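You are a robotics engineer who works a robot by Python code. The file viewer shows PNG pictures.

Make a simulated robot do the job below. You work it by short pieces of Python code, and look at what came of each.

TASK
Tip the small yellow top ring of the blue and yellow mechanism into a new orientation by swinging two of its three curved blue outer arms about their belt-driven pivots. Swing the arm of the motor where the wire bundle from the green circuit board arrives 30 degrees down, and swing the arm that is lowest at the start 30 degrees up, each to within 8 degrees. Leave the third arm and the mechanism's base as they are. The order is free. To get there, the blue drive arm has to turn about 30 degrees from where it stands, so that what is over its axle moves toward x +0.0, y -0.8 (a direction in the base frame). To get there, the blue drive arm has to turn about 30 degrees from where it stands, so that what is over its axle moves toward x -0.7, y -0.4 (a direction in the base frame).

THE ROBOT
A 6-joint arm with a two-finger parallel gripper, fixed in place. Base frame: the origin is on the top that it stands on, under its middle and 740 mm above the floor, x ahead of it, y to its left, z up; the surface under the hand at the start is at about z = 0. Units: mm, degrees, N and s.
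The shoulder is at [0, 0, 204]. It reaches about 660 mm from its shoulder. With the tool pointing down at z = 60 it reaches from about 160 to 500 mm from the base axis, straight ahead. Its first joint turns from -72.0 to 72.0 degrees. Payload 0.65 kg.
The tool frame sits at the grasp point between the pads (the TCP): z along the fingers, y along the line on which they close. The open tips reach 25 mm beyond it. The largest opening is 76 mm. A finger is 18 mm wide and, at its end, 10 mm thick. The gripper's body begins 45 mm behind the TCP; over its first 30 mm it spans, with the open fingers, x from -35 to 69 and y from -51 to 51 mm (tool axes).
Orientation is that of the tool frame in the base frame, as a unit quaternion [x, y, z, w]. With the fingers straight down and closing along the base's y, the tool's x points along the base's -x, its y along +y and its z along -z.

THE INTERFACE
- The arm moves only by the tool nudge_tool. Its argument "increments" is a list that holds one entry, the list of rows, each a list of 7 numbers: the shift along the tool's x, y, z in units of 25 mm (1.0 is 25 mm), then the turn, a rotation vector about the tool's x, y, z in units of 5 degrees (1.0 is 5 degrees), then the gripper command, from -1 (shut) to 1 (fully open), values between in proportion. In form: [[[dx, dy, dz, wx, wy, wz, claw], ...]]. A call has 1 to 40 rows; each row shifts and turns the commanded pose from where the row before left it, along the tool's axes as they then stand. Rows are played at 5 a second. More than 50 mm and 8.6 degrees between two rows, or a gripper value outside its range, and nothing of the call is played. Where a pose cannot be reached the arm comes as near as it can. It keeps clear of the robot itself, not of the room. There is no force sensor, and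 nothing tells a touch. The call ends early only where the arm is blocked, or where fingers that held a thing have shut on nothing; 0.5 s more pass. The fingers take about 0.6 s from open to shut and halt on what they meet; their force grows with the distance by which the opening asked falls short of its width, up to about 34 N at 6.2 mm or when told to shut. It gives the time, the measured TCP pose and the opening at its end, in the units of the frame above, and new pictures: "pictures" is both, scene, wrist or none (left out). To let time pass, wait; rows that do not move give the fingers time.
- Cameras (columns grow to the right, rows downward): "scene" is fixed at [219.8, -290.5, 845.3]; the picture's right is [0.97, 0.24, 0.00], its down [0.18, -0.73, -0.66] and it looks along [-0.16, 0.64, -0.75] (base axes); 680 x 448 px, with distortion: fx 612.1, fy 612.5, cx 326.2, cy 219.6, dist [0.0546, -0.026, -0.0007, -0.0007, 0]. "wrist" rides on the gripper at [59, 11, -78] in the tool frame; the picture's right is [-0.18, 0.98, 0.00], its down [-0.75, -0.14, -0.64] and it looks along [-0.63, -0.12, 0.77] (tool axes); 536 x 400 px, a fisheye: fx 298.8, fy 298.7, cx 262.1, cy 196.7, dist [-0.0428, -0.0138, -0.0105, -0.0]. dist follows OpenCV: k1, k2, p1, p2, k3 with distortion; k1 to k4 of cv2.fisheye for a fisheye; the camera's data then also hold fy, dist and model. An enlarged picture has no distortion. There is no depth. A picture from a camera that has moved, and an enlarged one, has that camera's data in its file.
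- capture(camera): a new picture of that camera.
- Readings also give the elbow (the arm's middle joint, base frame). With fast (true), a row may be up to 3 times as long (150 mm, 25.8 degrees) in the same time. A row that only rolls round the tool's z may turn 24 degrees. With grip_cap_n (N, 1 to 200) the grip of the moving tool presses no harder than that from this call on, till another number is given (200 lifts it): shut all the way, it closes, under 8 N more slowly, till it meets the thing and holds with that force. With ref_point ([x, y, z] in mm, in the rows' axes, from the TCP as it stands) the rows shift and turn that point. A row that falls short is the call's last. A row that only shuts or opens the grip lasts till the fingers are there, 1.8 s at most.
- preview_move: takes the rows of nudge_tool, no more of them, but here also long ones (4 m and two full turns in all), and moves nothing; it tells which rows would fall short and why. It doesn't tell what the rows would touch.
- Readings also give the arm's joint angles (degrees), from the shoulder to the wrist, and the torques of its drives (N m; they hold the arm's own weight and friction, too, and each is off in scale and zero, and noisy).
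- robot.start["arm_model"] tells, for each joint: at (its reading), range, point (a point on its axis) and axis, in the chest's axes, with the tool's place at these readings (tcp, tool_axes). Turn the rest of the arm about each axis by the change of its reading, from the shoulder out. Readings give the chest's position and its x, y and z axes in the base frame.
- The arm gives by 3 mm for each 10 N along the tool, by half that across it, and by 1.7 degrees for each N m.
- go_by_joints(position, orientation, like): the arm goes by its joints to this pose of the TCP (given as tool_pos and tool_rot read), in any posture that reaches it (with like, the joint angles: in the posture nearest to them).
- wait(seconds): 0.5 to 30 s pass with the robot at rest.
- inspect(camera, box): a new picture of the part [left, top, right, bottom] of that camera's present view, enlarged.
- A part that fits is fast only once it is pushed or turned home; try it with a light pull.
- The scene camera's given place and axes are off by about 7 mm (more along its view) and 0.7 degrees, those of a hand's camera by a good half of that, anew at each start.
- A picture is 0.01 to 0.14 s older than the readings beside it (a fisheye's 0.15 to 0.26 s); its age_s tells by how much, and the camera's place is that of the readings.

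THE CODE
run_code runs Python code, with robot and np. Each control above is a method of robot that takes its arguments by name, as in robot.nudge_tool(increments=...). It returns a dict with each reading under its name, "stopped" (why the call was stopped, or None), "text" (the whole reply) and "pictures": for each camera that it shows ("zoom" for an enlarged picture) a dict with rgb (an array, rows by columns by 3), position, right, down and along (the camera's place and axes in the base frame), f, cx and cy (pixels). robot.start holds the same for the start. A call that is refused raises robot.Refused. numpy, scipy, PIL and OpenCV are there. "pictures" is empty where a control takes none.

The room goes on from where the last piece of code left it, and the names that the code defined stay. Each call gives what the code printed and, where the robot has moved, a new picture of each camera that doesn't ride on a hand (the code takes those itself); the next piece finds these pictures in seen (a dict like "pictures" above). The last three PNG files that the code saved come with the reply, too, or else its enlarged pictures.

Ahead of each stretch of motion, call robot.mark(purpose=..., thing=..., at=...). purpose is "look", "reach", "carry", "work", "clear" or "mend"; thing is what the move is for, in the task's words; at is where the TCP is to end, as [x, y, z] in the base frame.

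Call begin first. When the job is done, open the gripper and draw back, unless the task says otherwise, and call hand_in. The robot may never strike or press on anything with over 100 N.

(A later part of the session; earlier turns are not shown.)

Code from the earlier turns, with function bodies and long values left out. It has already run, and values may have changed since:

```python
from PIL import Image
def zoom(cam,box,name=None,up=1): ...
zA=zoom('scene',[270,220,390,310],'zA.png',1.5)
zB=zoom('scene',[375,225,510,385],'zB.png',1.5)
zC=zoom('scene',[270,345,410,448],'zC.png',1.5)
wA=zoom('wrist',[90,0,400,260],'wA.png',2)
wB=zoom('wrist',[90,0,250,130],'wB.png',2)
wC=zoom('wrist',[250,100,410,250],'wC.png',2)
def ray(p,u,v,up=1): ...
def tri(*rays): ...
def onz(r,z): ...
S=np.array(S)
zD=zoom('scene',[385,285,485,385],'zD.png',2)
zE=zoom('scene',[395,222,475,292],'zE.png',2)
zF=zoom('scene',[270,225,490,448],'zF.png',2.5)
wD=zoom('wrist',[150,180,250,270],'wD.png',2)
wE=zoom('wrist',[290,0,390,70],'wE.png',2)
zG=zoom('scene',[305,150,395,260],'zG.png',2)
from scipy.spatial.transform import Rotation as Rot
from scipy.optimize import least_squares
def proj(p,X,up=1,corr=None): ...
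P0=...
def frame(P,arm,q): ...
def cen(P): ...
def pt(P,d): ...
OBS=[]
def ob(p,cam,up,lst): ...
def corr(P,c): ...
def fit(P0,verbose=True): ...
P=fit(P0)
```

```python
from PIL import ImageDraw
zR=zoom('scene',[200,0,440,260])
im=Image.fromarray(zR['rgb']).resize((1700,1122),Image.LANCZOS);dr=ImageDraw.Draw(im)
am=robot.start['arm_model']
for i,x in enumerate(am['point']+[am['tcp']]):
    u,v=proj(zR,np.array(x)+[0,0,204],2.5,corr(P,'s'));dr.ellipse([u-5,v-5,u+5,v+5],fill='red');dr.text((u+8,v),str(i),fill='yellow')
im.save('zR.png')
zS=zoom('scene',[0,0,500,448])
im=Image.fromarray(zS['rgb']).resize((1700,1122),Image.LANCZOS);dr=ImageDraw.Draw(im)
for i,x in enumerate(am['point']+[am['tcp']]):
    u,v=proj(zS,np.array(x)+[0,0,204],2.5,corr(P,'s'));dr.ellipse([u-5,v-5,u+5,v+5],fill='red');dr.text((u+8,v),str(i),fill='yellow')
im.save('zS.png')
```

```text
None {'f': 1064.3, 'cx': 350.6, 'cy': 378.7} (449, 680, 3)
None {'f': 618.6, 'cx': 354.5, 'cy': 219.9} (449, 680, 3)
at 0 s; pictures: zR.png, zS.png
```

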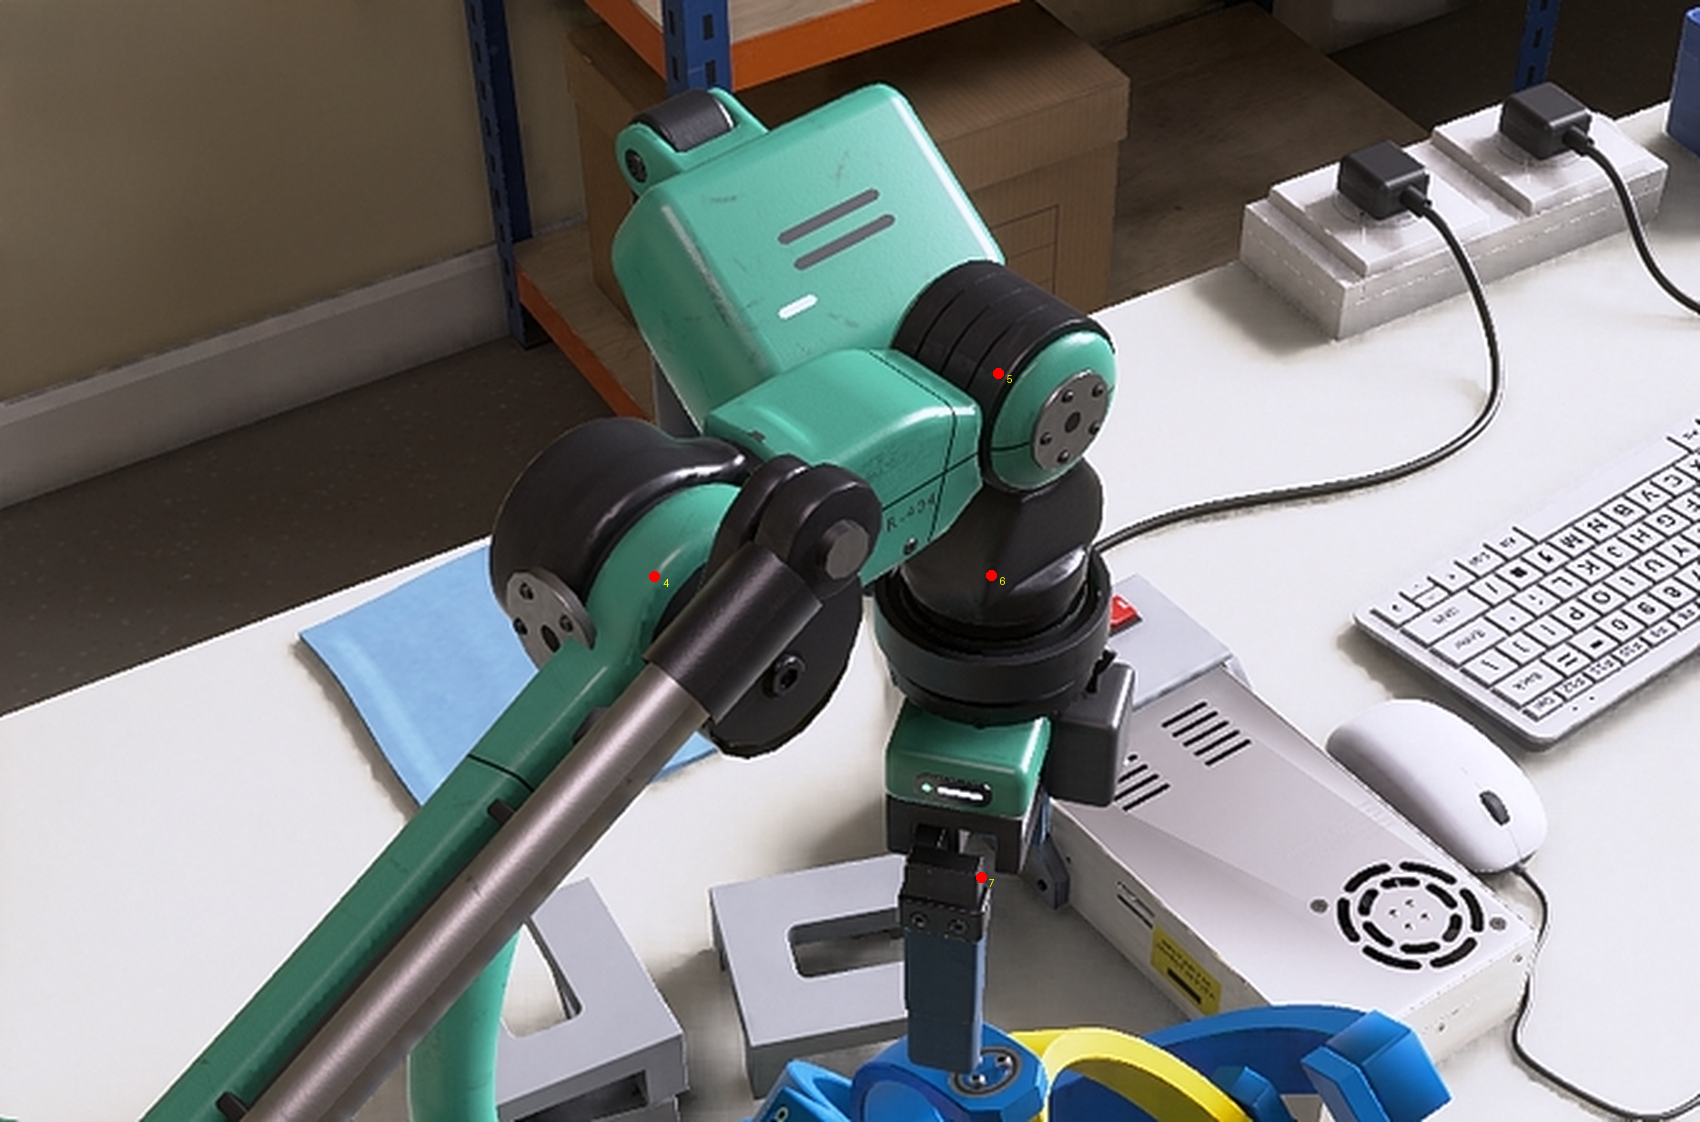

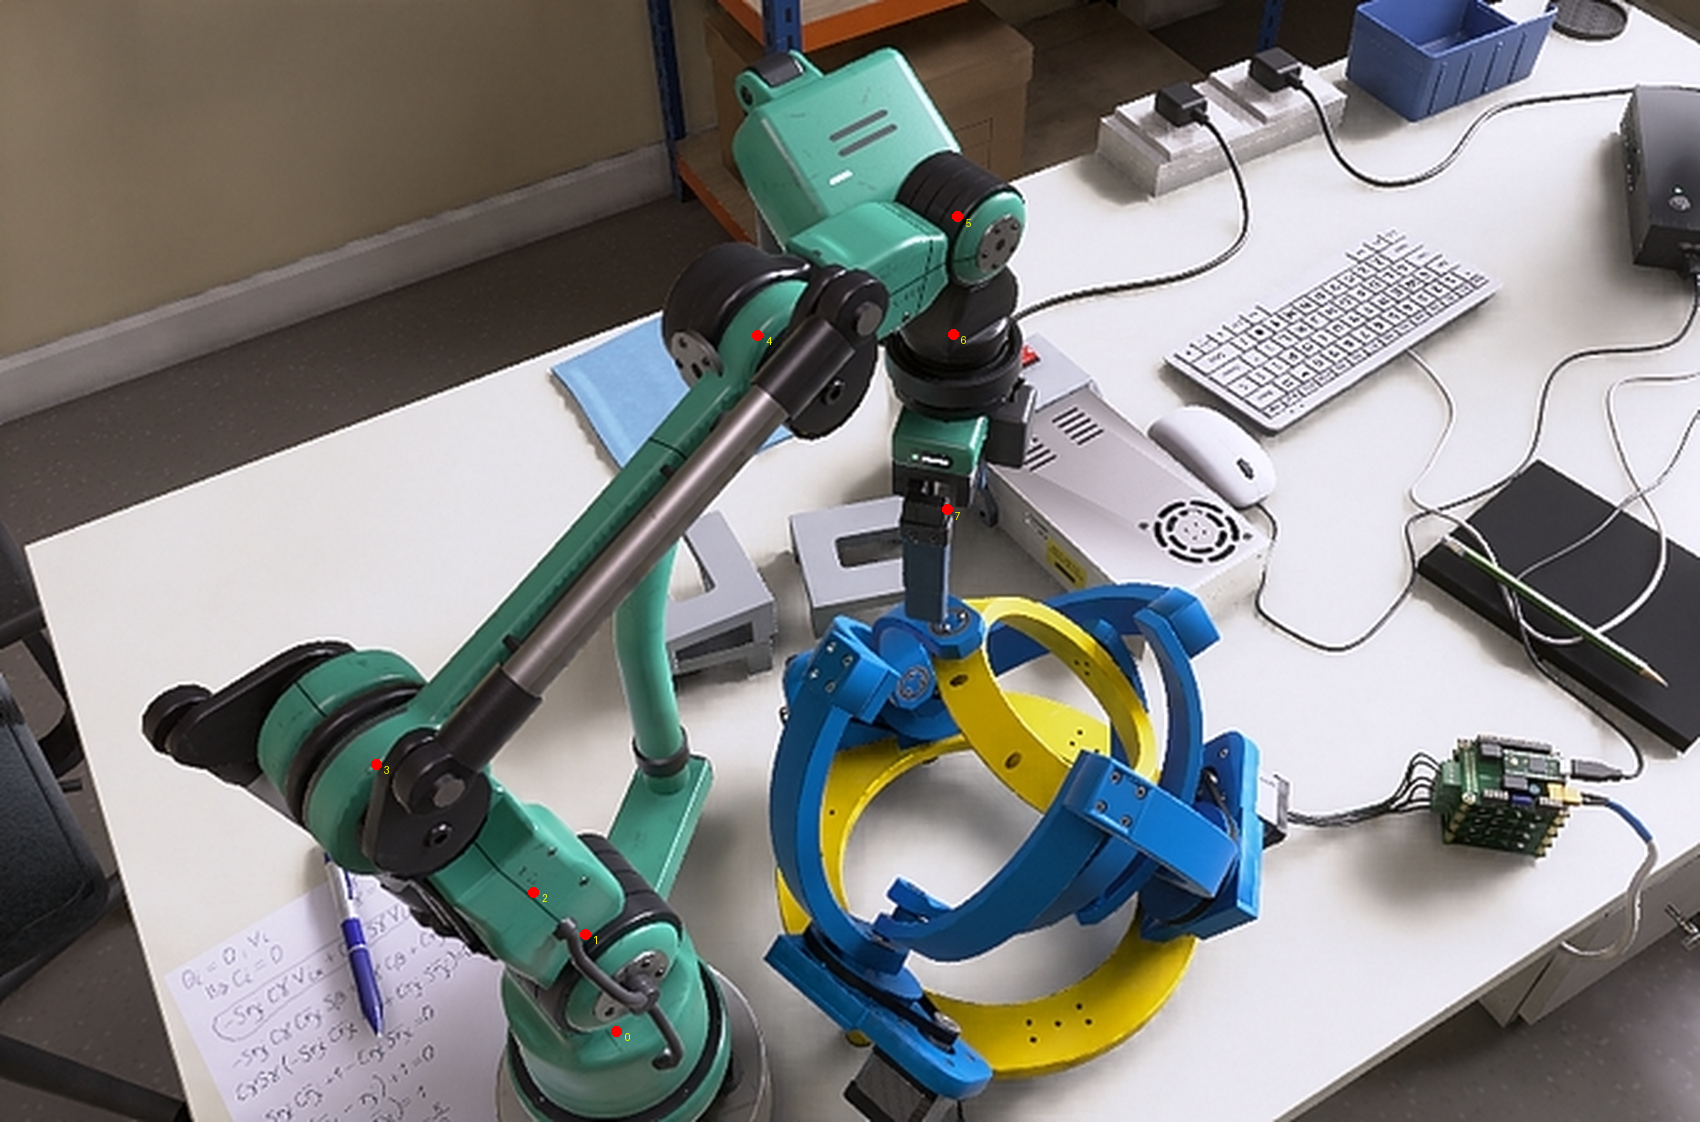

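```python
def unit(v): v=np.asarray(v,float); return v/np.linalg.norm(v)
C0=cen(P)
vC=unit(pt(P,('free','TB'))-C0); vB=unit(pt(P,('free','YH'))-C0); vB=unit(vB-vC*(vB@vC)); vA=np.cross(vB,vC)
V0=np.array([vA,vB,vC]); Q0=np.array([P['qA'],P['qB'],P['qC']])
print(V0,[V0[i]@frame(P,k,Q0[i])[2] for i,k in enumerate('ABC')])
def plat(Q):
    rv=np.zeros(3)
    for s in np.linspace(0,1,5):
        q=Q0+(np.array(Q)-Q0)*s; T=np.array([frame(P,k,q[i])[2] for i,k in enumerate('ABC')])
        rv=least_squares(lambda x:(Rot.from_rotvec(x).apply(V0)*T).sum(1),rv).x
    return Rot.from_rotvec(rv).apply(V0)
def arc(e1,e2,a0,a1,R0,R1,hw,n=40):
    e3=np.cross(e1,e2);th=np.radians(np.linspace(a0,a1,n));d=np.outer(np.cos(th),e1)+np.outer(np.sin(th),e2)
    return np.vstack([d*R+e3*w for R in(R0,R1) for w in(-hw,0,hw)])
def box(ax,lo,hi,st=5):
    g=np.stack(np.meshgrid(*[np.linspace(l,h,max(2,int(abs(h-l)/st)+1)) for l,h in zip(lo,hi)]),-1).reshape(-1,3)
    return g@np.array(ax)
def mech(Q):
    V=plat(Q);o={}
    for i,k in enumerate('ABC'):
        a,r,t=frame(P,k,Q[i])
        o['arc1'+k]=arc(a,r,-8,84,116,128,13.7); o['blk'+k]=box([a,r,t],[-13.7,111.4,-13.7],[13.7,132,13.7])
        o['arc2'+k]=arc(r,t,-7,98,102,112,13.7); o['dist'+k]=arc(t,V[i],-10,100,84,96,14)
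        a,r,t=frame(P,k,0)
        o['mount'+k]=np.vstack([box([a,r,t],[128,-35,-85],[158,35,35],8),box([a,r,t],[158,-21,-78],[200,21,-36],8)])
    n=unit(V.sum(0));e1=unit(V[0]-n*(V[0]@n));e2=np.cross(n,e1);L=[]
    for ph in np.linspace(0,2*np.pi,90):
        e=e1*np.cos(ph)+e2*np.sin(ph);d=n*.577+e*.816;m=n*.816-e*.577
        L+=[d*R+m*w for R in(72,82) for w in(-15,0,15)]
    o['ring']=np.array(L)
    return {k:v+cen(P) for k,v in o.items()}
def overlay(p,cam,Q,name,up=2,extra=None):
    im=Image.fromarray(p['rgb']);im=im.resize((int(im.width*up),int(im.height*up)),Image.LANCZOS);dr=ImageDraw.Draw(im)
    for k,X in mech(Q).items():
        if k[:3] in('mou','blk'):continue
        for u,v in proj(p,X,up,corr(P,cam)): dr.ellipse([u-1,v-1,u+1,v+1],fill='red' if k[0]=='a' else 'white' if k[0]=='d' else 'black')
    im.save(name)
overlay(zF,'s',Q0,'ov.png',2.2)
zM=zoom('scene',[160,230,300,448],'zM.png',2)
for z in(0,15,40,80): print(z,onz(ray(zF,225,390,2.5),z),onz(ray(zF,118,655,2.5),z),onz(ray(zF,135,435,2.5),z))
```

```text
[[ 0.81 -0.47  0.35]
 [ 0.48  0.88  0.07]
 [-0.34  0.11  0.94]] [np.float64(-0.002739493127658795), np.float64(-0.0015626363219051868), np.float64(0.00317257445025547)]
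zM.png {'f': 1269.8, 'cx': 538.5, 'cy': -21.6} (449, 680, 3)
0 [-24.66 223.59   0.  ] [-26.42 124.9    0.  ] [-47.28 200.42   0.  ]
15 [-20.32 214.47  15.  ] [-22.05 117.53  15.  ] [-42.54 191.71  15.  ]
40 [-13.09 199.26  40.  ] [-14.77 105.24  40.  ] [-34.64 177.19  40.  ]
80 [ -1.53 174.93  80.  ] [-3.12 85.58 80.  ] [-22.01 153.96  80.  ]
at 0 s; pictures: ov.png, zM.png
```

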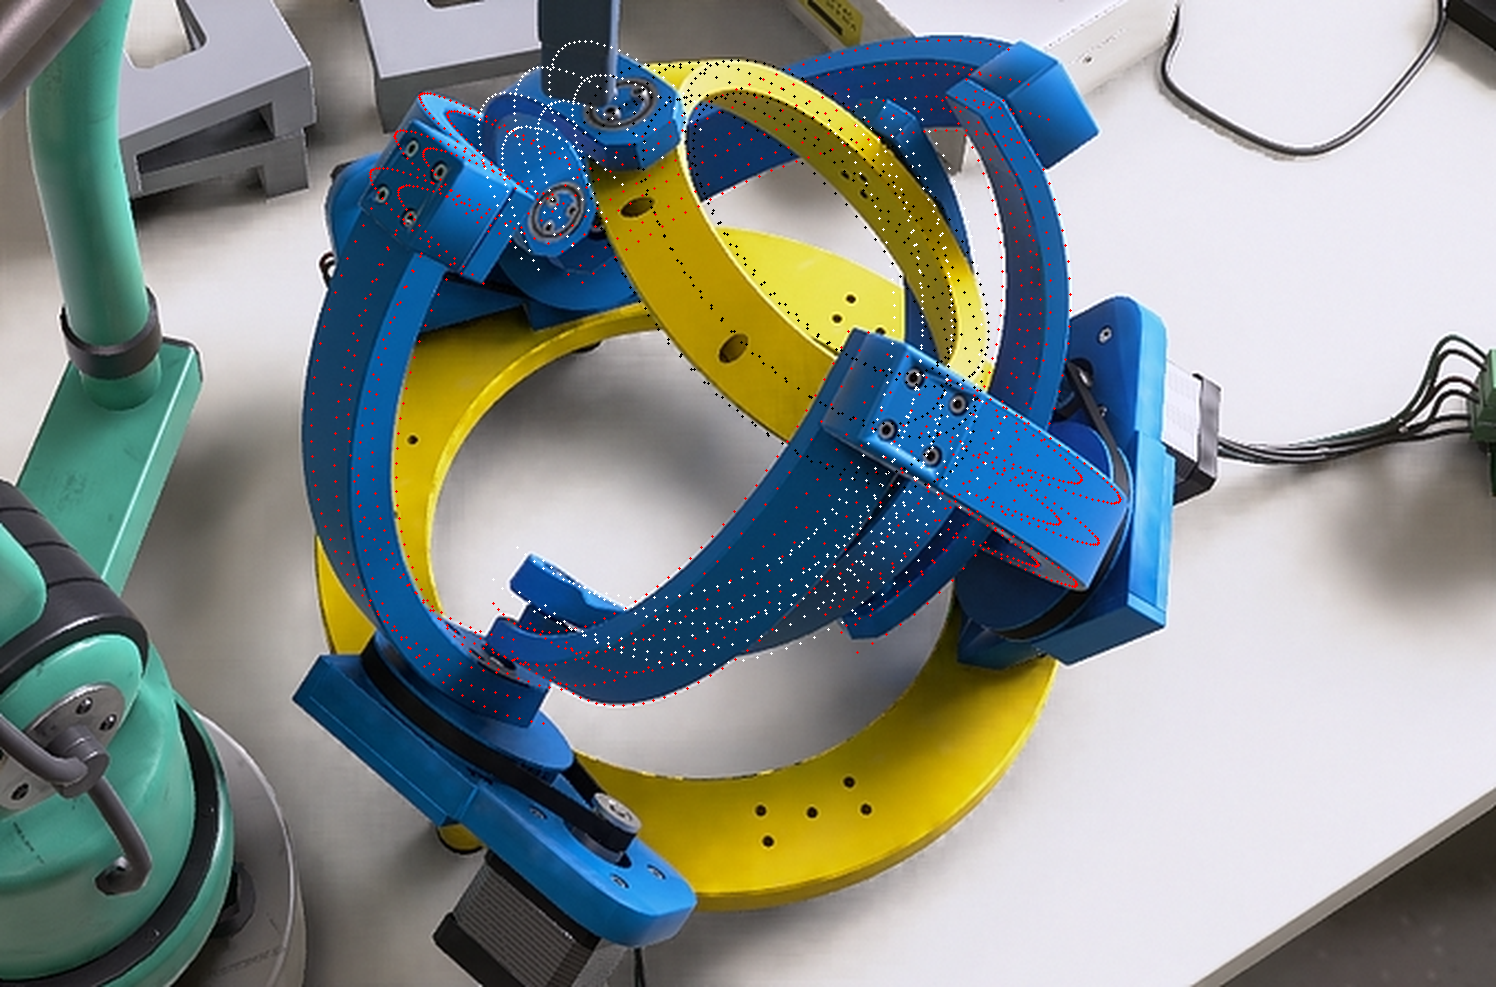

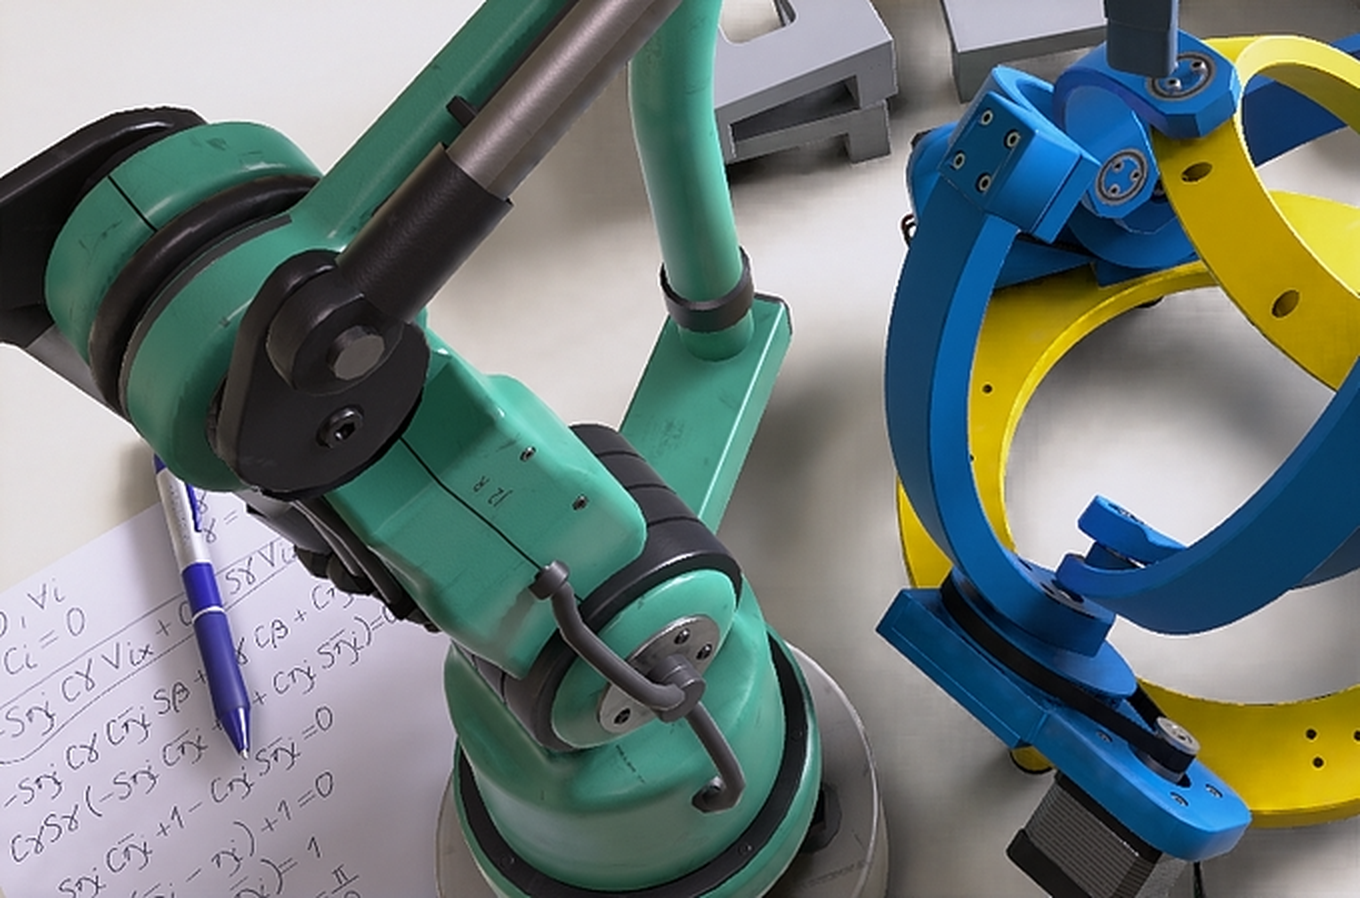

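```python
def ik(p,R):
    W=p-166*R[:,2];az=np.arctan2(W[1],W[0]);e=np.array([np.cos(az),np.sin(az),0]);l=np.array([-e[1],e[0],0]);up=np.array([0,0,1.])
    rho=np.hypot(W[0],W[1])-100;h=W[2]-204;D=np.hypot(rho,h);m=np.arctan2(rho,h);b=np.arccos(min(1,D/400))
    q2,q3=m-b,m+b;z=R[:,2];q5=np.arccos(z@e);q4=np.arctan2(z@l,-z[2])
    ax5=l*np.cos(q4)+up*np.sin(q4);x0=np.cross(ax5,z)
    q6=np.arctan2(R[:,0]@ax5,R[:,0]@x0)
    E=np.array([0,0,204])+200*(e*np.sin(q2)+up*np.cos(q2))
    return np.degrees([-az,q2,q3,q4,q5,q6]),dict(W=W,E=E,J=W-100*e,e=e,l=l,ax5=ax5)
def seg(X,a,b):
    d=b-a;s=np.clip((X-a)@d/(d@d),0,1);return np.linalg.norm(X-a-np.outer(s,d),axis=1).min()
def boxd(L,lo,hi): return np.linalg.norm(np.maximum(0,np.maximum(np.array(lo)-L,L-np.array(hi))),axis=1).min()
def clear(p,R,M,op=50,skip=()):
    X=np.vstack(list(M.values()));q,k=ik(p,R);L=(X-p)@R
    Lf=(np.vstack([v for n,v in M.items() if n not in skip])-p)@R;Lf[:,1]=abs(Lf[:,1])
    o=dict(fing=min(boxd(Lf,[-9,op/2,10],[9,op/2+10,25]),boxd(Lf,[-12,op/2,-45],[12,op/2+14,10])),
      body=boxd(L,[-35,-51,-110],[35,51,-45]),cam=boxd(L,[30,-20,-110],[80,40,-60]),
      neck=seg(X,k['W'],p-90*R[:,2])-36,w=seg(X,k['J'],k['W'])-38,hous=seg(X,k['W']-25*k['e'],k['W']-25*k['e']+90*k['ax5'])-48,
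      j4=seg(X,k['J']-35*k['l'],k['J']+35*k['l'])-36,fore=min(seg(X,k['E'],k['J'])-22,seg(X,k['E']-45*k['l']+[0,0,30],k['J']-45*k['l']+[0,0,30])-15),
      upper=seg(X,np.array([0,0,204.]),k['E'])-65)
    return q,{a:round(float(b)) for a,b in o.items()}
R0=Rot.from_quat(robot.start['tool_rot']).as_matrix();p0=np.array(robot.start['tool_pos'])
print(clear(p0,R0,mech(Q0),76))
def grasp(arm,q,phi,sgn,rg=125,ag=0,depth=16,back=0):
    a,r,t=frame(P,arm,q);f=np.radians(phi)
    z=-r*np.cos(f)+a*np.sin(f);x=sgn*(r*np.sin(f)+a*np.cos(f));y=np.cross(z,x)
    return cen(P)+r*rg+a*ag-z*(depth+back),np.array([x,y,z]).T
QA=Q0+[30,0,0];QB=Q0+[0,-30,0];QF=Q0+[30,-30,0]
MM={n:mech(q) for n,q in dict(Q0=Q0,QA=QA,QB=QB,QF=QF).items()}
for phi in(20,35,50,65,80,90):
    for q,m in((Q0[0],'Q0'),(QA[0],'QA')):
        p,R=grasp('A',q,phi,-1);print('A',phi,p,*clear(p,R,MM[m],28,('blkA','arc1A')))
for phi in(55,65,75,90,105):
    for q,m in((Q0[1],'Q0'),(Q0[1],'QA'),(QF[1],'QF')):
        p,R=grasp('B',q,phi,-1);print('B',m,phi,p,*clear(p,R,MM[m],28,('blkB','arc1B')))
```

```text
(array([-57.07, -15.17,  64.38,   0.16,  89.97,  57.07]), {'fing': 32, 'body': 94, 'cam': 115, 'neck': 116, 'w': 177, 'hous': 170, 'j4': 183, 'fore': 189, 'upper': 47})
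A 20 [225.08  96.62 254.89] [ -2.3  -12.45  91.76  32.33  99.71  19.17] {'fing': 4, 'body': 50, 'cam': 68, 'neck': 59, 'w': 128, 'hous': 119, 'j4': 126, 'fore': 154, 'upper': 47}
A 20 [195.4   47.96 210.11] [ 25.52 -17.64 118.73  55.27 110.87  15.85] {'fing': 4, 'body': 50, 'cam': 68, 'neck': 59, 'w': 117, 'hous': 114, 'j4': 96, 'fore': 135, 'upper': 47}
A 35 [221.09  97.55 255.72] [ -5.63 -25.75  84.7   27.17  84.    21.92] {'fing': 2, 'body': 47, 'cam': 66, 'neck': 57, 'w': 131, 'hous': 124, 'j4': 127, 'fore': 161, 'upper': 47}
A 35 [191.82  49.56 211.55] [ 25.92 -38.5  103.18  51.16  96.71  14.63] {'fing': 2, 'body': 47, 'cam': 66, 'neck': 57, 'w': 119, 'hous': 118, 'j4': 95, 'fore': 134, 'upper': 47}
A 50 [217.17  98.97 255.59] [-12.54 -38.71  78.17  18.77  67.77  30.21] {'fing': 2, 'body': 46, 'cam': 50, 'neck': 55, 'w': 129, 'hous': 116, 'j4': 126, 'fore': 158, 'upper': 47}
A 50 [188.49  51.97 212.32] [ 22.18 -60.64  83.79  46.97  79.45  17.24] {'fing': 2, 'body': 46, 'cam': 44, 'neck': 55, 'w': 118, 'hous': 116, 'j4': 91, 'fore': 134, 'upper': 47}
A 65 [213.58 100.81 254.5 ] [-24.74 -50.1   73.63   0.93  53.94  49.54] {'fing': 4, 'body': 46, 'cam': 26, 'neck': 55, 'w': 109, 'hous': 77, 'j4': 130, 'fore': 155, 'upper': 47}
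A 65 [185.65  55.03 212.36] [  8.38 -80.02  64.7   36.1   56.43  30.99] {'fing': 4, 'body': 46, 'cam': 17, 'neck': 55, 'w': 108, 'hous': 85, 'j4': 108, 'fore': 146, 'upper': 47}
A 80 [210.57 102.93 252.53] [-41.88 -57.8   73.83 -29.34  51.81  81.27] {'fing': 4, 'body': 38, 'cam': 2, 'neck': 46, 'w': 74, 'hous': 41, 'j4': 128, 'fore': 145, 'upper': 47}
A 80 [183.48  58.53 211.66] [-25.34 -90.46  55.32 -13.78  40.41  89.  ] {'fing': 4, 'body': 32, 'cam': 0, 'neck': 42, 'w': 75, 'hous': 45, 'j4': 140, 'fore': 161, 'upper': 47}
A 90 [208.98 104.42 250.79] [-53.44 -59.56  78.13 -47.84  59.18  99.23] {'fing': 2, 'body': 26, 'cam': 0, 'neck': 26, 'w': 51, 'hous': 21, 'j4': 117, 'fore': 131, 'upper': 47}
A 90 [182.48  60.99 210.81] [-49.83 -89.5   59.75 -46.29  56.53 126.32] {'fing': 2, 'body': 18, 'cam': 0, 'neck': 24, 'w': 52, 'hous': 42, 'j4': 137, 'fore': 151, 'upper': 47}
B Q0 55 [256.65 253.83 203.65] [-30.46  46.22  99.39  39.89 123.58 -26.62] {'fing': 2, 'body': 46, 'cam': 51, 'neck': 55, 'w': 66, 'hous': 105, 'j4': 65, 'fore': 44, 'upper': 15}
B QA 55 [256.65 253.83 203.65] [-30.46  46.22  99.39  39.89 123.58 -26.62] {'fing': 2, 'body': 46, 'cam': 67, 'neck': 55, 'w': 87, 'hous': 105, 'j4': 73, 'fore': 78, 'upper': 15}
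B QF 55 [204.91 259.52 249.63] [-38.64  21.78  90.39  28.32 108.29 -50.32] {'fing': 2, 'body': 46, 'cam': 60, 'neck': 55, 'w': 109, 'hous': 111, 'j4': 107, 'fore': 108, 'upper': 42}
B Q0 65 [255.61 251.25 203.75] [-27.79  38.15 104.59  43.88 116.41 -26.34] {'fing': 4, 'body': 46, 'cam': 35, 'neck': 55, 'w': 47, 'hous': 93, 'j4': 48, 'fore': 45, 'upper': 27}
B QA 65 [255.61 251.25 203.75] [-27.79  38.15 104.59  43.88 116.41 -26.34] {'fing': 4, 'body': 46, 'cam': 57, 'neck': 55, 'w': 92, 'hous': 108, 'j4': 74, 'fore': 91, 'upper': 27}
B QF 65 [204.8  256.83 248.9 ] [-34.9   16.13  94.59  35.47 103.95 -51.4 ] {'fing': 4, 'body': 41, 'cam': 50, 'neck': 55, 'w': 106, 'hous': 108, 'j4': 100, 'fore': 110, 'upper': 45}
B Q0 75 [254.25 248.82 203.53] [-25.28  30.84 109.65  47.96 109.25 -26.37] {'fing': 4, 'body': 46, 'cam': 21, 'neck': 55, 'w': 28, 'hous': 71, 'j4': 30, 'fore': 39, 'upper': 36}
B QA 75 [254.25 248.82 203.53] [-25.28  30.84 109.65  47.96 109.25 -26.37] {'fing': 4, 'body': 38, 'cam': 41, 'neck': 55, 'w': 89, 'hous': 104, 'j4': 77, 'fore': 93, 'upper': 36}
B QF 75 [204.45 254.3  247.79] [-31.26  11.1   99.44  42.93 100.09 -52.61] {'fing': 4, 'body': 30, 'cam': 39, 'neck': 51, 'w': 102, 'hous': 99, 'j4': 94, 'fore': 108, 'upper': 47}
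B Q0 90 [251.67 245.66 202.64] [-22.    21.13 117.46  54.36  98.38 -26.85] {'fing': 2, 'body': 29, 'cam': 0, 'neck': 42, 'w': 6, 'hous': 33, 'j4': 2, 'fore': 22, 'upper': 44}
B QA 90 [251.67 245.66 202.64] [-22.    21.13 117.46  54.36  98.38 -26.85] {'fing': 2, 'body': 27, 'cam': 19, 'neck': 44, 'w': 53, 'hous': 90, 'j4': 54, 'fore': 69, 'upper': 44}
B QF 90 [203.47 250.96 245.48] [-26.29   5.04 108.08  54.65  94.89 -54.34] {'fing': 2, 'body': 14, 'cam': 17, 'neck': 35, 'w': 85, 'hous': 87, 'j4': 70, 'fore': 97, 'upper': 47}
B Q0 105 [248.61 243.25 201.12] [-19.69  13.19 126.05  61.18  86.99 -27.77] {'fing': 0, 'body': 2, 'cam': 0, 'neck': 11, 'w': -3, 'hous': 0, 'j4': 3, 'fore': 19, 'upper': 46}
B QA 105 [248.61 243.25 201.12] [-19.69  13.19 126.05  61.18  86.99 -27.77] {'fing': 0, 'body': 9, 'cam': 8, 'neck': 32, 'w': 22, 'hous': 48, 'j4': 23, 'fore': 38, 'upper': 46}
B QF 105 [202.01 248.38 242.54] [-22.4    1.47 118.75  66.88  89.68 -55.77] {'fing': 0, 'body': 4, 'cam': 4, 'neck': 20, 'w': 49, 'hous': 54, 'j4': 43, 'fore': 68, 'upper': 47}
at 0 s; pictures: none, as the robot has not moved
```

```python
from scipy.spatial.transform import Slerp
from math import comb
def ease(n): s=np.arange(1,n+1)/n; return 0.5-0.5*np.cos(np.pi*s)
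def bez(ctrl,Ra,Rb,n,r0=0,r1=1):
    ctrl=np.array(ctrl,float);m=len(ctrl)-1;u=np.linspace(0,1,400)
    B=sum(np.outer(comb(m,i)*u**i*(1-u)**(m-i),ctrl[i]) for i in range(m+1))
    L=np.r_[0,np.cumsum(np.linalg.norm(np.diff(B,axis=0),axis=1))];L/=L[-1]
    sl=Slerp([0,1],Rot.from_matrix([Ra,Rb]));out=[]
    for s in ease(n):
        w=np.clip((s-r0)/(r1-r0),0,1)
        out.append((np.array([np.interp(s,L,B[:,k]) for k in range(3)]),sl(w).as_matrix()))
    return out
def claw(op): return float(np.clip(op/38-1,-1,1))
def rows(start,poses,cl):
    p,R=start;out=[]
    for i,(p1,R1) in enumerate(poses):
        d=R.T@(p1-p)/25;w=np.degrees(Rot.from_matrix(R.T@R1).as_rotvec())/5
        out.append([float(x) for x in(*d,*w,cl[i] if np.ndim(cl) else cl)]);p,R=p1,R1
    return out
def pose(r): return np.array(r['tool_pos']),Rot.from_quat(r['tool_rot']).as_matrix()
def perr(r,tg):
    p,R=pose(r);print('err tool mm',tg[1].T@(p-tg[0]),'deg',np.degrees(Rot.from_matrix(tg[1].T@R).as_rotvec()))
PHA,PHB=27,76
preA=grasp('A',Q0[0],PHA,-1,126.5,back=42)
path=bez([p0,p0+[45,-55,8],preA[0]-30*preA[1][:,2],preA[0]],R0,preA[1],12,0,0.95)
for p,R in path: print(p,*clear(p,R,MM['Q0'],60))
sw=[grasp('A',Q0[0]+d,PHA,-1,126.5) for d in(0,10,20,30)]+[grasp('A',Q0[0]+30,PHA,-1,126.5,back=40)]+[grasp('B',Q0[1],PHB,-1,125,back=45)]+[grasp('B',Q0[1]-d,PHB,-1,125) for d in(0,10,20,30)]
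print(robot.preview_move(increments=[rows((p0,R0),path+sw,claw(60))])['text'])
```

```text
[125.42 189.48 317.81] [-56.08 -15.63  64.15   0.57  89.62  56.36] {'fing': 34, 'body': 94, 'cam': 114, 'neck': 116, 'w': 178, 'hous': 170, 'j4': 183, 'fore': 190, 'upper': 47}
[130.75 182.95 318.63] [-53.08 -16.87  63.54   1.85  88.69  54.15] {'fing': 36, 'body': 94, 'cam': 113, 'neck': 115, 'w': 178, 'hous': 170, 'j4': 185, 'fore': 192, 'upper': 47}
[139.23 172.54 319.63] [-48.06 -18.6   62.77   4.06  87.46  50.35] {'fing': 40, 'body': 94, 'cam': 111, 'neck': 115, 'w': 180, 'hous': 171, 'j4': 187, 'fore': 195, 'upper': 47}
[150.31 158.94 320.42] [-41.12 -20.34  62.21   7.24  86.42  44.96] {'fing': 48, 'body': 97, 'cam': 111, 'neck': 117, 'w': 182, 'hous': 173, 'j4': 187, 'fore': 199, 'upper': 47}
[163.24 143.12 320.64] [-32.68 -21.57  62.26  11.25  86.13  38.33] {'fing': 51, 'body': 99, 'cam': 113, 'neck': 121, 'w': 186, 'hous': 176, 'j4': 186, 'fore': 201, 'upper': 47}
[177.18 126.2  319.97] [-23.56 -21.9   63.26  15.7   86.95  31.31] {'fing': 47, 'body': 97, 'cam': 117, 'neck': 115, 'w': 185, 'hous': 181, 'j4': 185, 'fore': 201, 'upper': 47}
[191.21 109.44 318.17] [-14.82 -21.21  65.28  20.04  88.78  24.93] {'fing': 39, 'body': 98, 'cam': 123, 'neck': 112, 'w': 184, 'hous': 179, 'j4': 183, 'fore': 200, 'upper': 47}
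[204.41  94.17 315.  ] [ -7.38 -19.71  68.13  23.86  91.15  19.97] {'fing': 35, 'body': 101, 'cam': 126, 'neck': 111, 'w': 185, 'hous': 178, 'j4': 181, 'fore': 197, 'upper': 47}
[215.83  81.79 310.13] [ -1.77 -17.89  71.48  26.95  93.44  16.71] {'fing': 35, 'body': 103, 'cam': 123, 'neck': 112, 'w': 186, 'hous': 176, 'j4': 180, 'fore': 193, 'upper': 47}
[224.21  74.29 302.97] [  1.67 -16.46  75.1   29.25  95.07  15.14] {'fing': 34, 'body': 101, 'cam': 119, 'neck': 110, 'w': 183, 'hous': 173, 'j4': 176, 'fore': 189, 'upper': 47}
[227.1   74.07 295.33] [  2.03 -16.21  77.65  29.76  95.25  15.16] {'fing': 30, 'body': 95, 'cam': 112, 'neck': 104, 'w': 176, 'hous': 166, 'j4': 170, 'fore': 185, 'upper': 47}
[227.09  75.29 292.72] [  1.74 -16.38  78.37  29.79  95.11  15.41] {'fing': 27, 'body': 92, 'cam': 109, 'neck': 101, 'w': 173, 'hous': 163, 'j4': 167, 'fore': 184, 'upper': 47}
every row is in reach
at 0 s; pictures: scene
```

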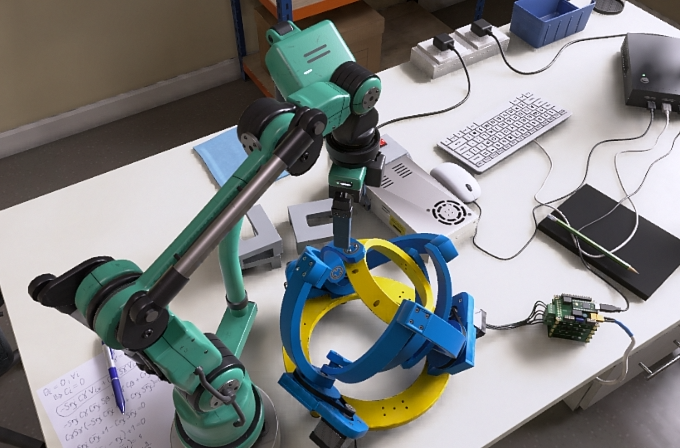

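```python
gA=grasp('A',Q0[0],PHA,-1,126.5)
robot.mark(purpose='reach',thing='blue outer arm of the motor where the wire bundle arrives',at=[float(x) for x in gA[0]])
r=robot.nudge_tool(increments=[rows((p0,R0),path,claw(56))],pictures='wrist')
cmd=path[-1];print(r['text']);perr(r,cmd);r1=r
Image.fromarray(r['pictures']['wrist']['rgb']).resize((1072,800),Image.LANCZOS).save('w1.png')
w1=zoom('wrist',[190,70,350,230],'w1z.png',2)
z1=zoom('scene',[360,230,500,370],'z1.png',2)
```

```text
t: 2.8
tool_pos: [226.4, 75.5, 293.4]
tool_rot: [0.133, 0.957, 0.248, -0.071]
grip_width: 56.3
joint angles: [1.7, -16.7, 0.0, 77.9, 29.5, 94.8, 15.3]
joint torques: [-0.25, -3.17, 0.16, -4.2, 0.23, -0.04, 0.07]
elbow: [-55.8, 4.5, 394.1]
joints allow a turn about the tool's z of: [150.0, -180.0]
chest position: [0.5, -0.2, 204.3]
chest axes: [[1.0, 0.0, 0.0], [0.0, 1.0, 0.0], [0.0, 0.0, 1.0]]
err tool mm [ 0.84  0.29 -0.43] deg [ 0.18 -0.3  -0.02]
w1z.png {'f': 901.1, 'cx': 239.7, 'cy': 428.9} (536, 536, 3)
z1.png {'f': 1971.4, 'cx': 6.6, 'cy': -33.7} (449, 680, 3)
at 3 s; pictures: scene, w1.png, w1z.png, z1.png
```

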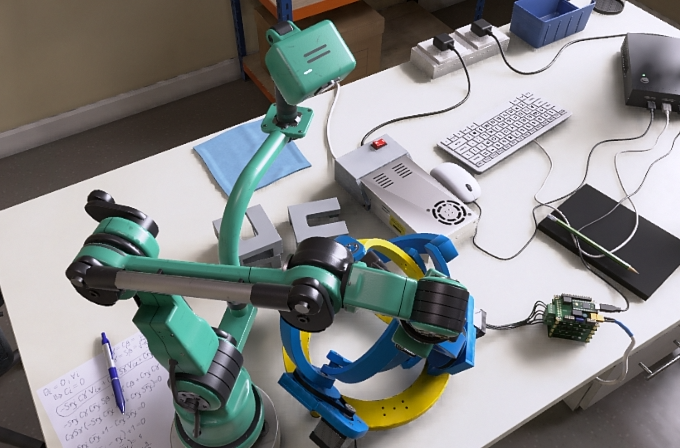

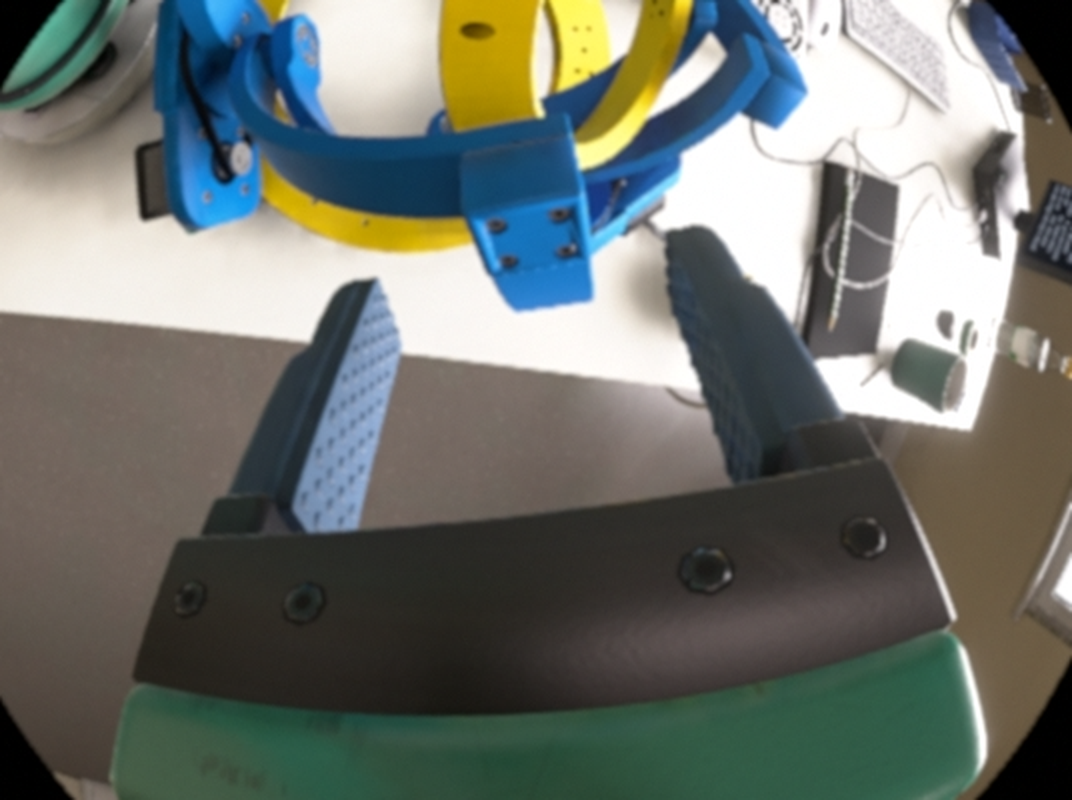

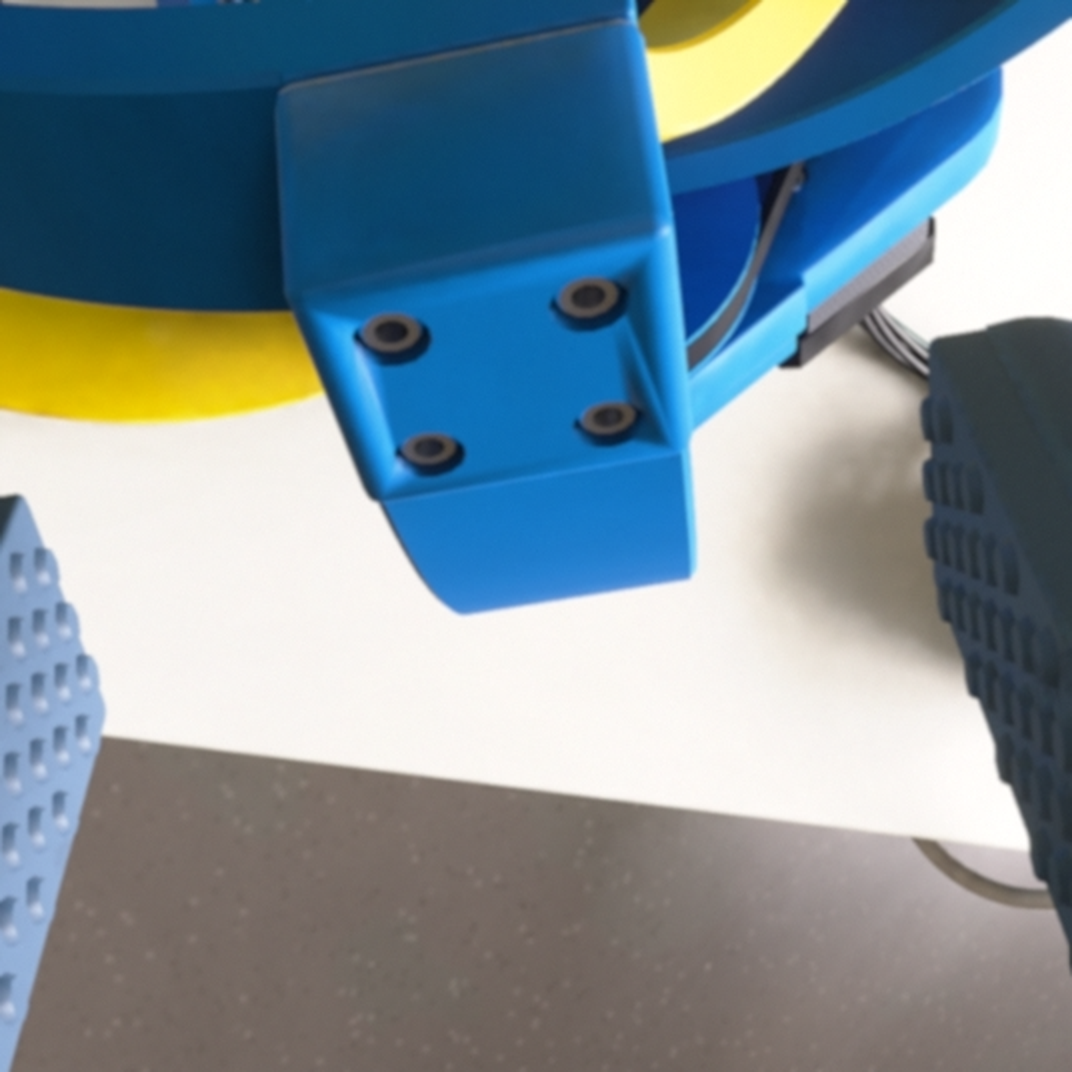

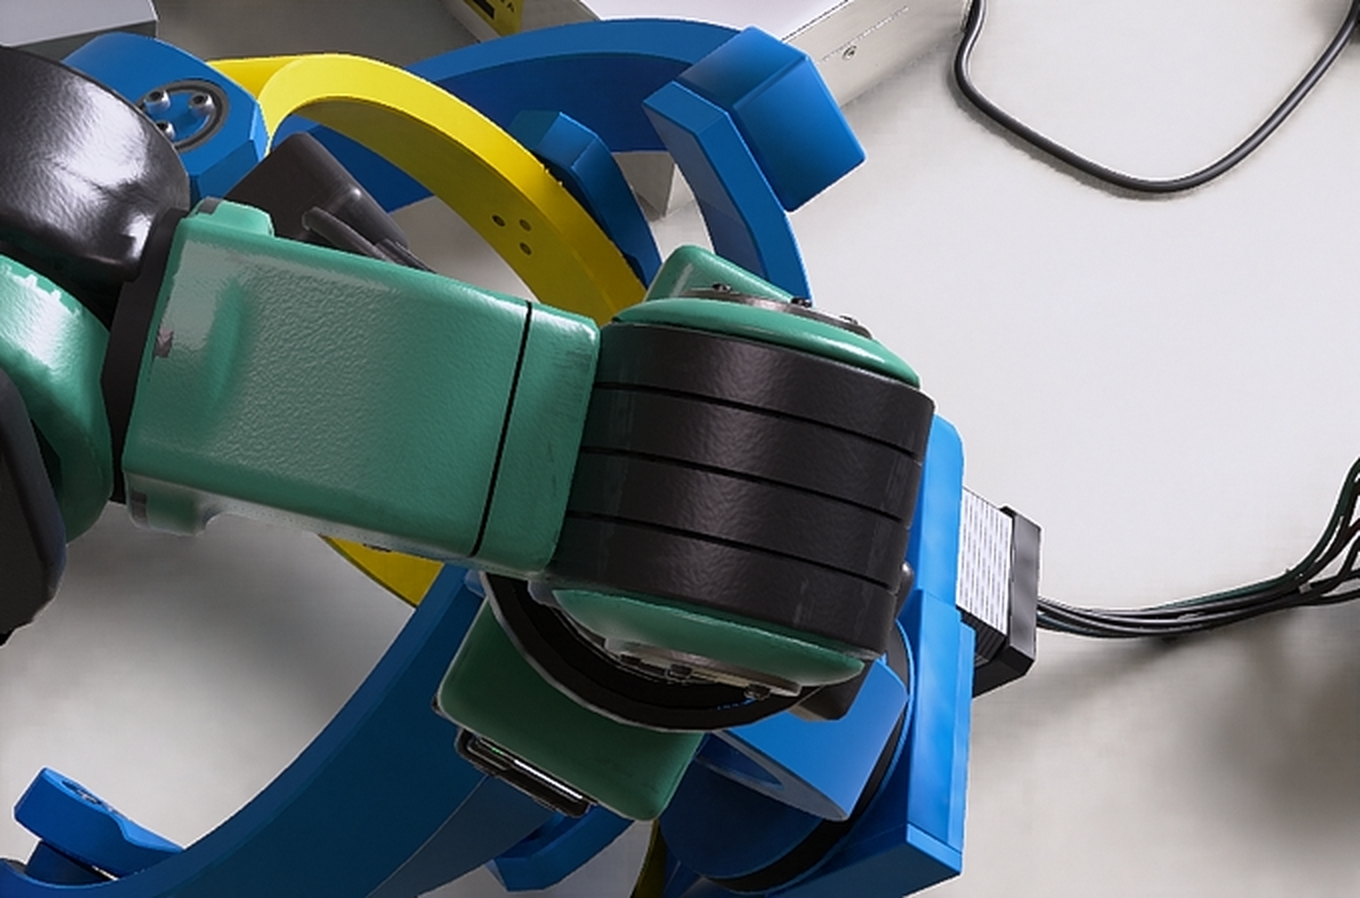

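```python
new=[((391,331),('scr','A',-1,1)),((588,296),('scr','A',-1,-1)),((430,448),('scr','A',1,1)),((608,416),('scr','A',1,-1))]
for uv,d in new: print(uv,proj(w1,pt(P,d),2,corr(P,'w')))
ob(w1,'w',2,new)
w1b=zoom('wrist',[50,10,170,130],'w1b.png',2)
w1c=zoom('wrist',[315,0,415,80],'w1c.png',2)
for d in [('mnt','C',n) for n in('S1','S2','S3','PN')]: print(d,proj(w1b,pt(P,d),2,corr(P,'w')))
for d in [('blk','B',-1,-1,'R2i'),('blk','B',1,-1,'R2i'),('blk','B',-1,-1,'Rt'),('blk','B',-1,1,'Rt'),('blk','B',-1,1,'R2o'),('free','YH')]: print(d,proj(w1c,pt(P,d),2,corr(P,'w')))
```

```text
(391, 331) [378.01 340.73]
(588, 296) [576.37 305.33]
(430, 448) [417.59 456.23]
(608, 416) [598.05 425.57]
w1b.png {'f': 602.1, 'cx': 732.3, 'cy': 661.6} (536, 536, 3)
w1c.png {'f': 988.7, 'cx': -188.4, 'cy': 941.8} (536, 536, 3)
('mnt', 'C', 'S1') [705.76 857.47]
('mnt', 'C', 'S2') [655.48 678.19]
('mnt', 'C', 'S3') [812.34 852.15]
('mnt', 'C', 'PN') [784.87 771.  ]
('blk', 'B', -1, -1, 'R2i') [546.79 564.43]
('blk', 'B', 1, -1, 'R2i') [530.69 384.52]
('blk', 'B', -1, -1, 'Rt') [794.65 654.78]
('blk', 'B', -1, 1, 'Rt') [606.18 868.23]
('blk', 'B', -1, 1, 'R2o') [447.78 815.59]
('free', 'YH') [156.96 328.48]
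at 3 s; pictures: w1b.png, w1c.png
```

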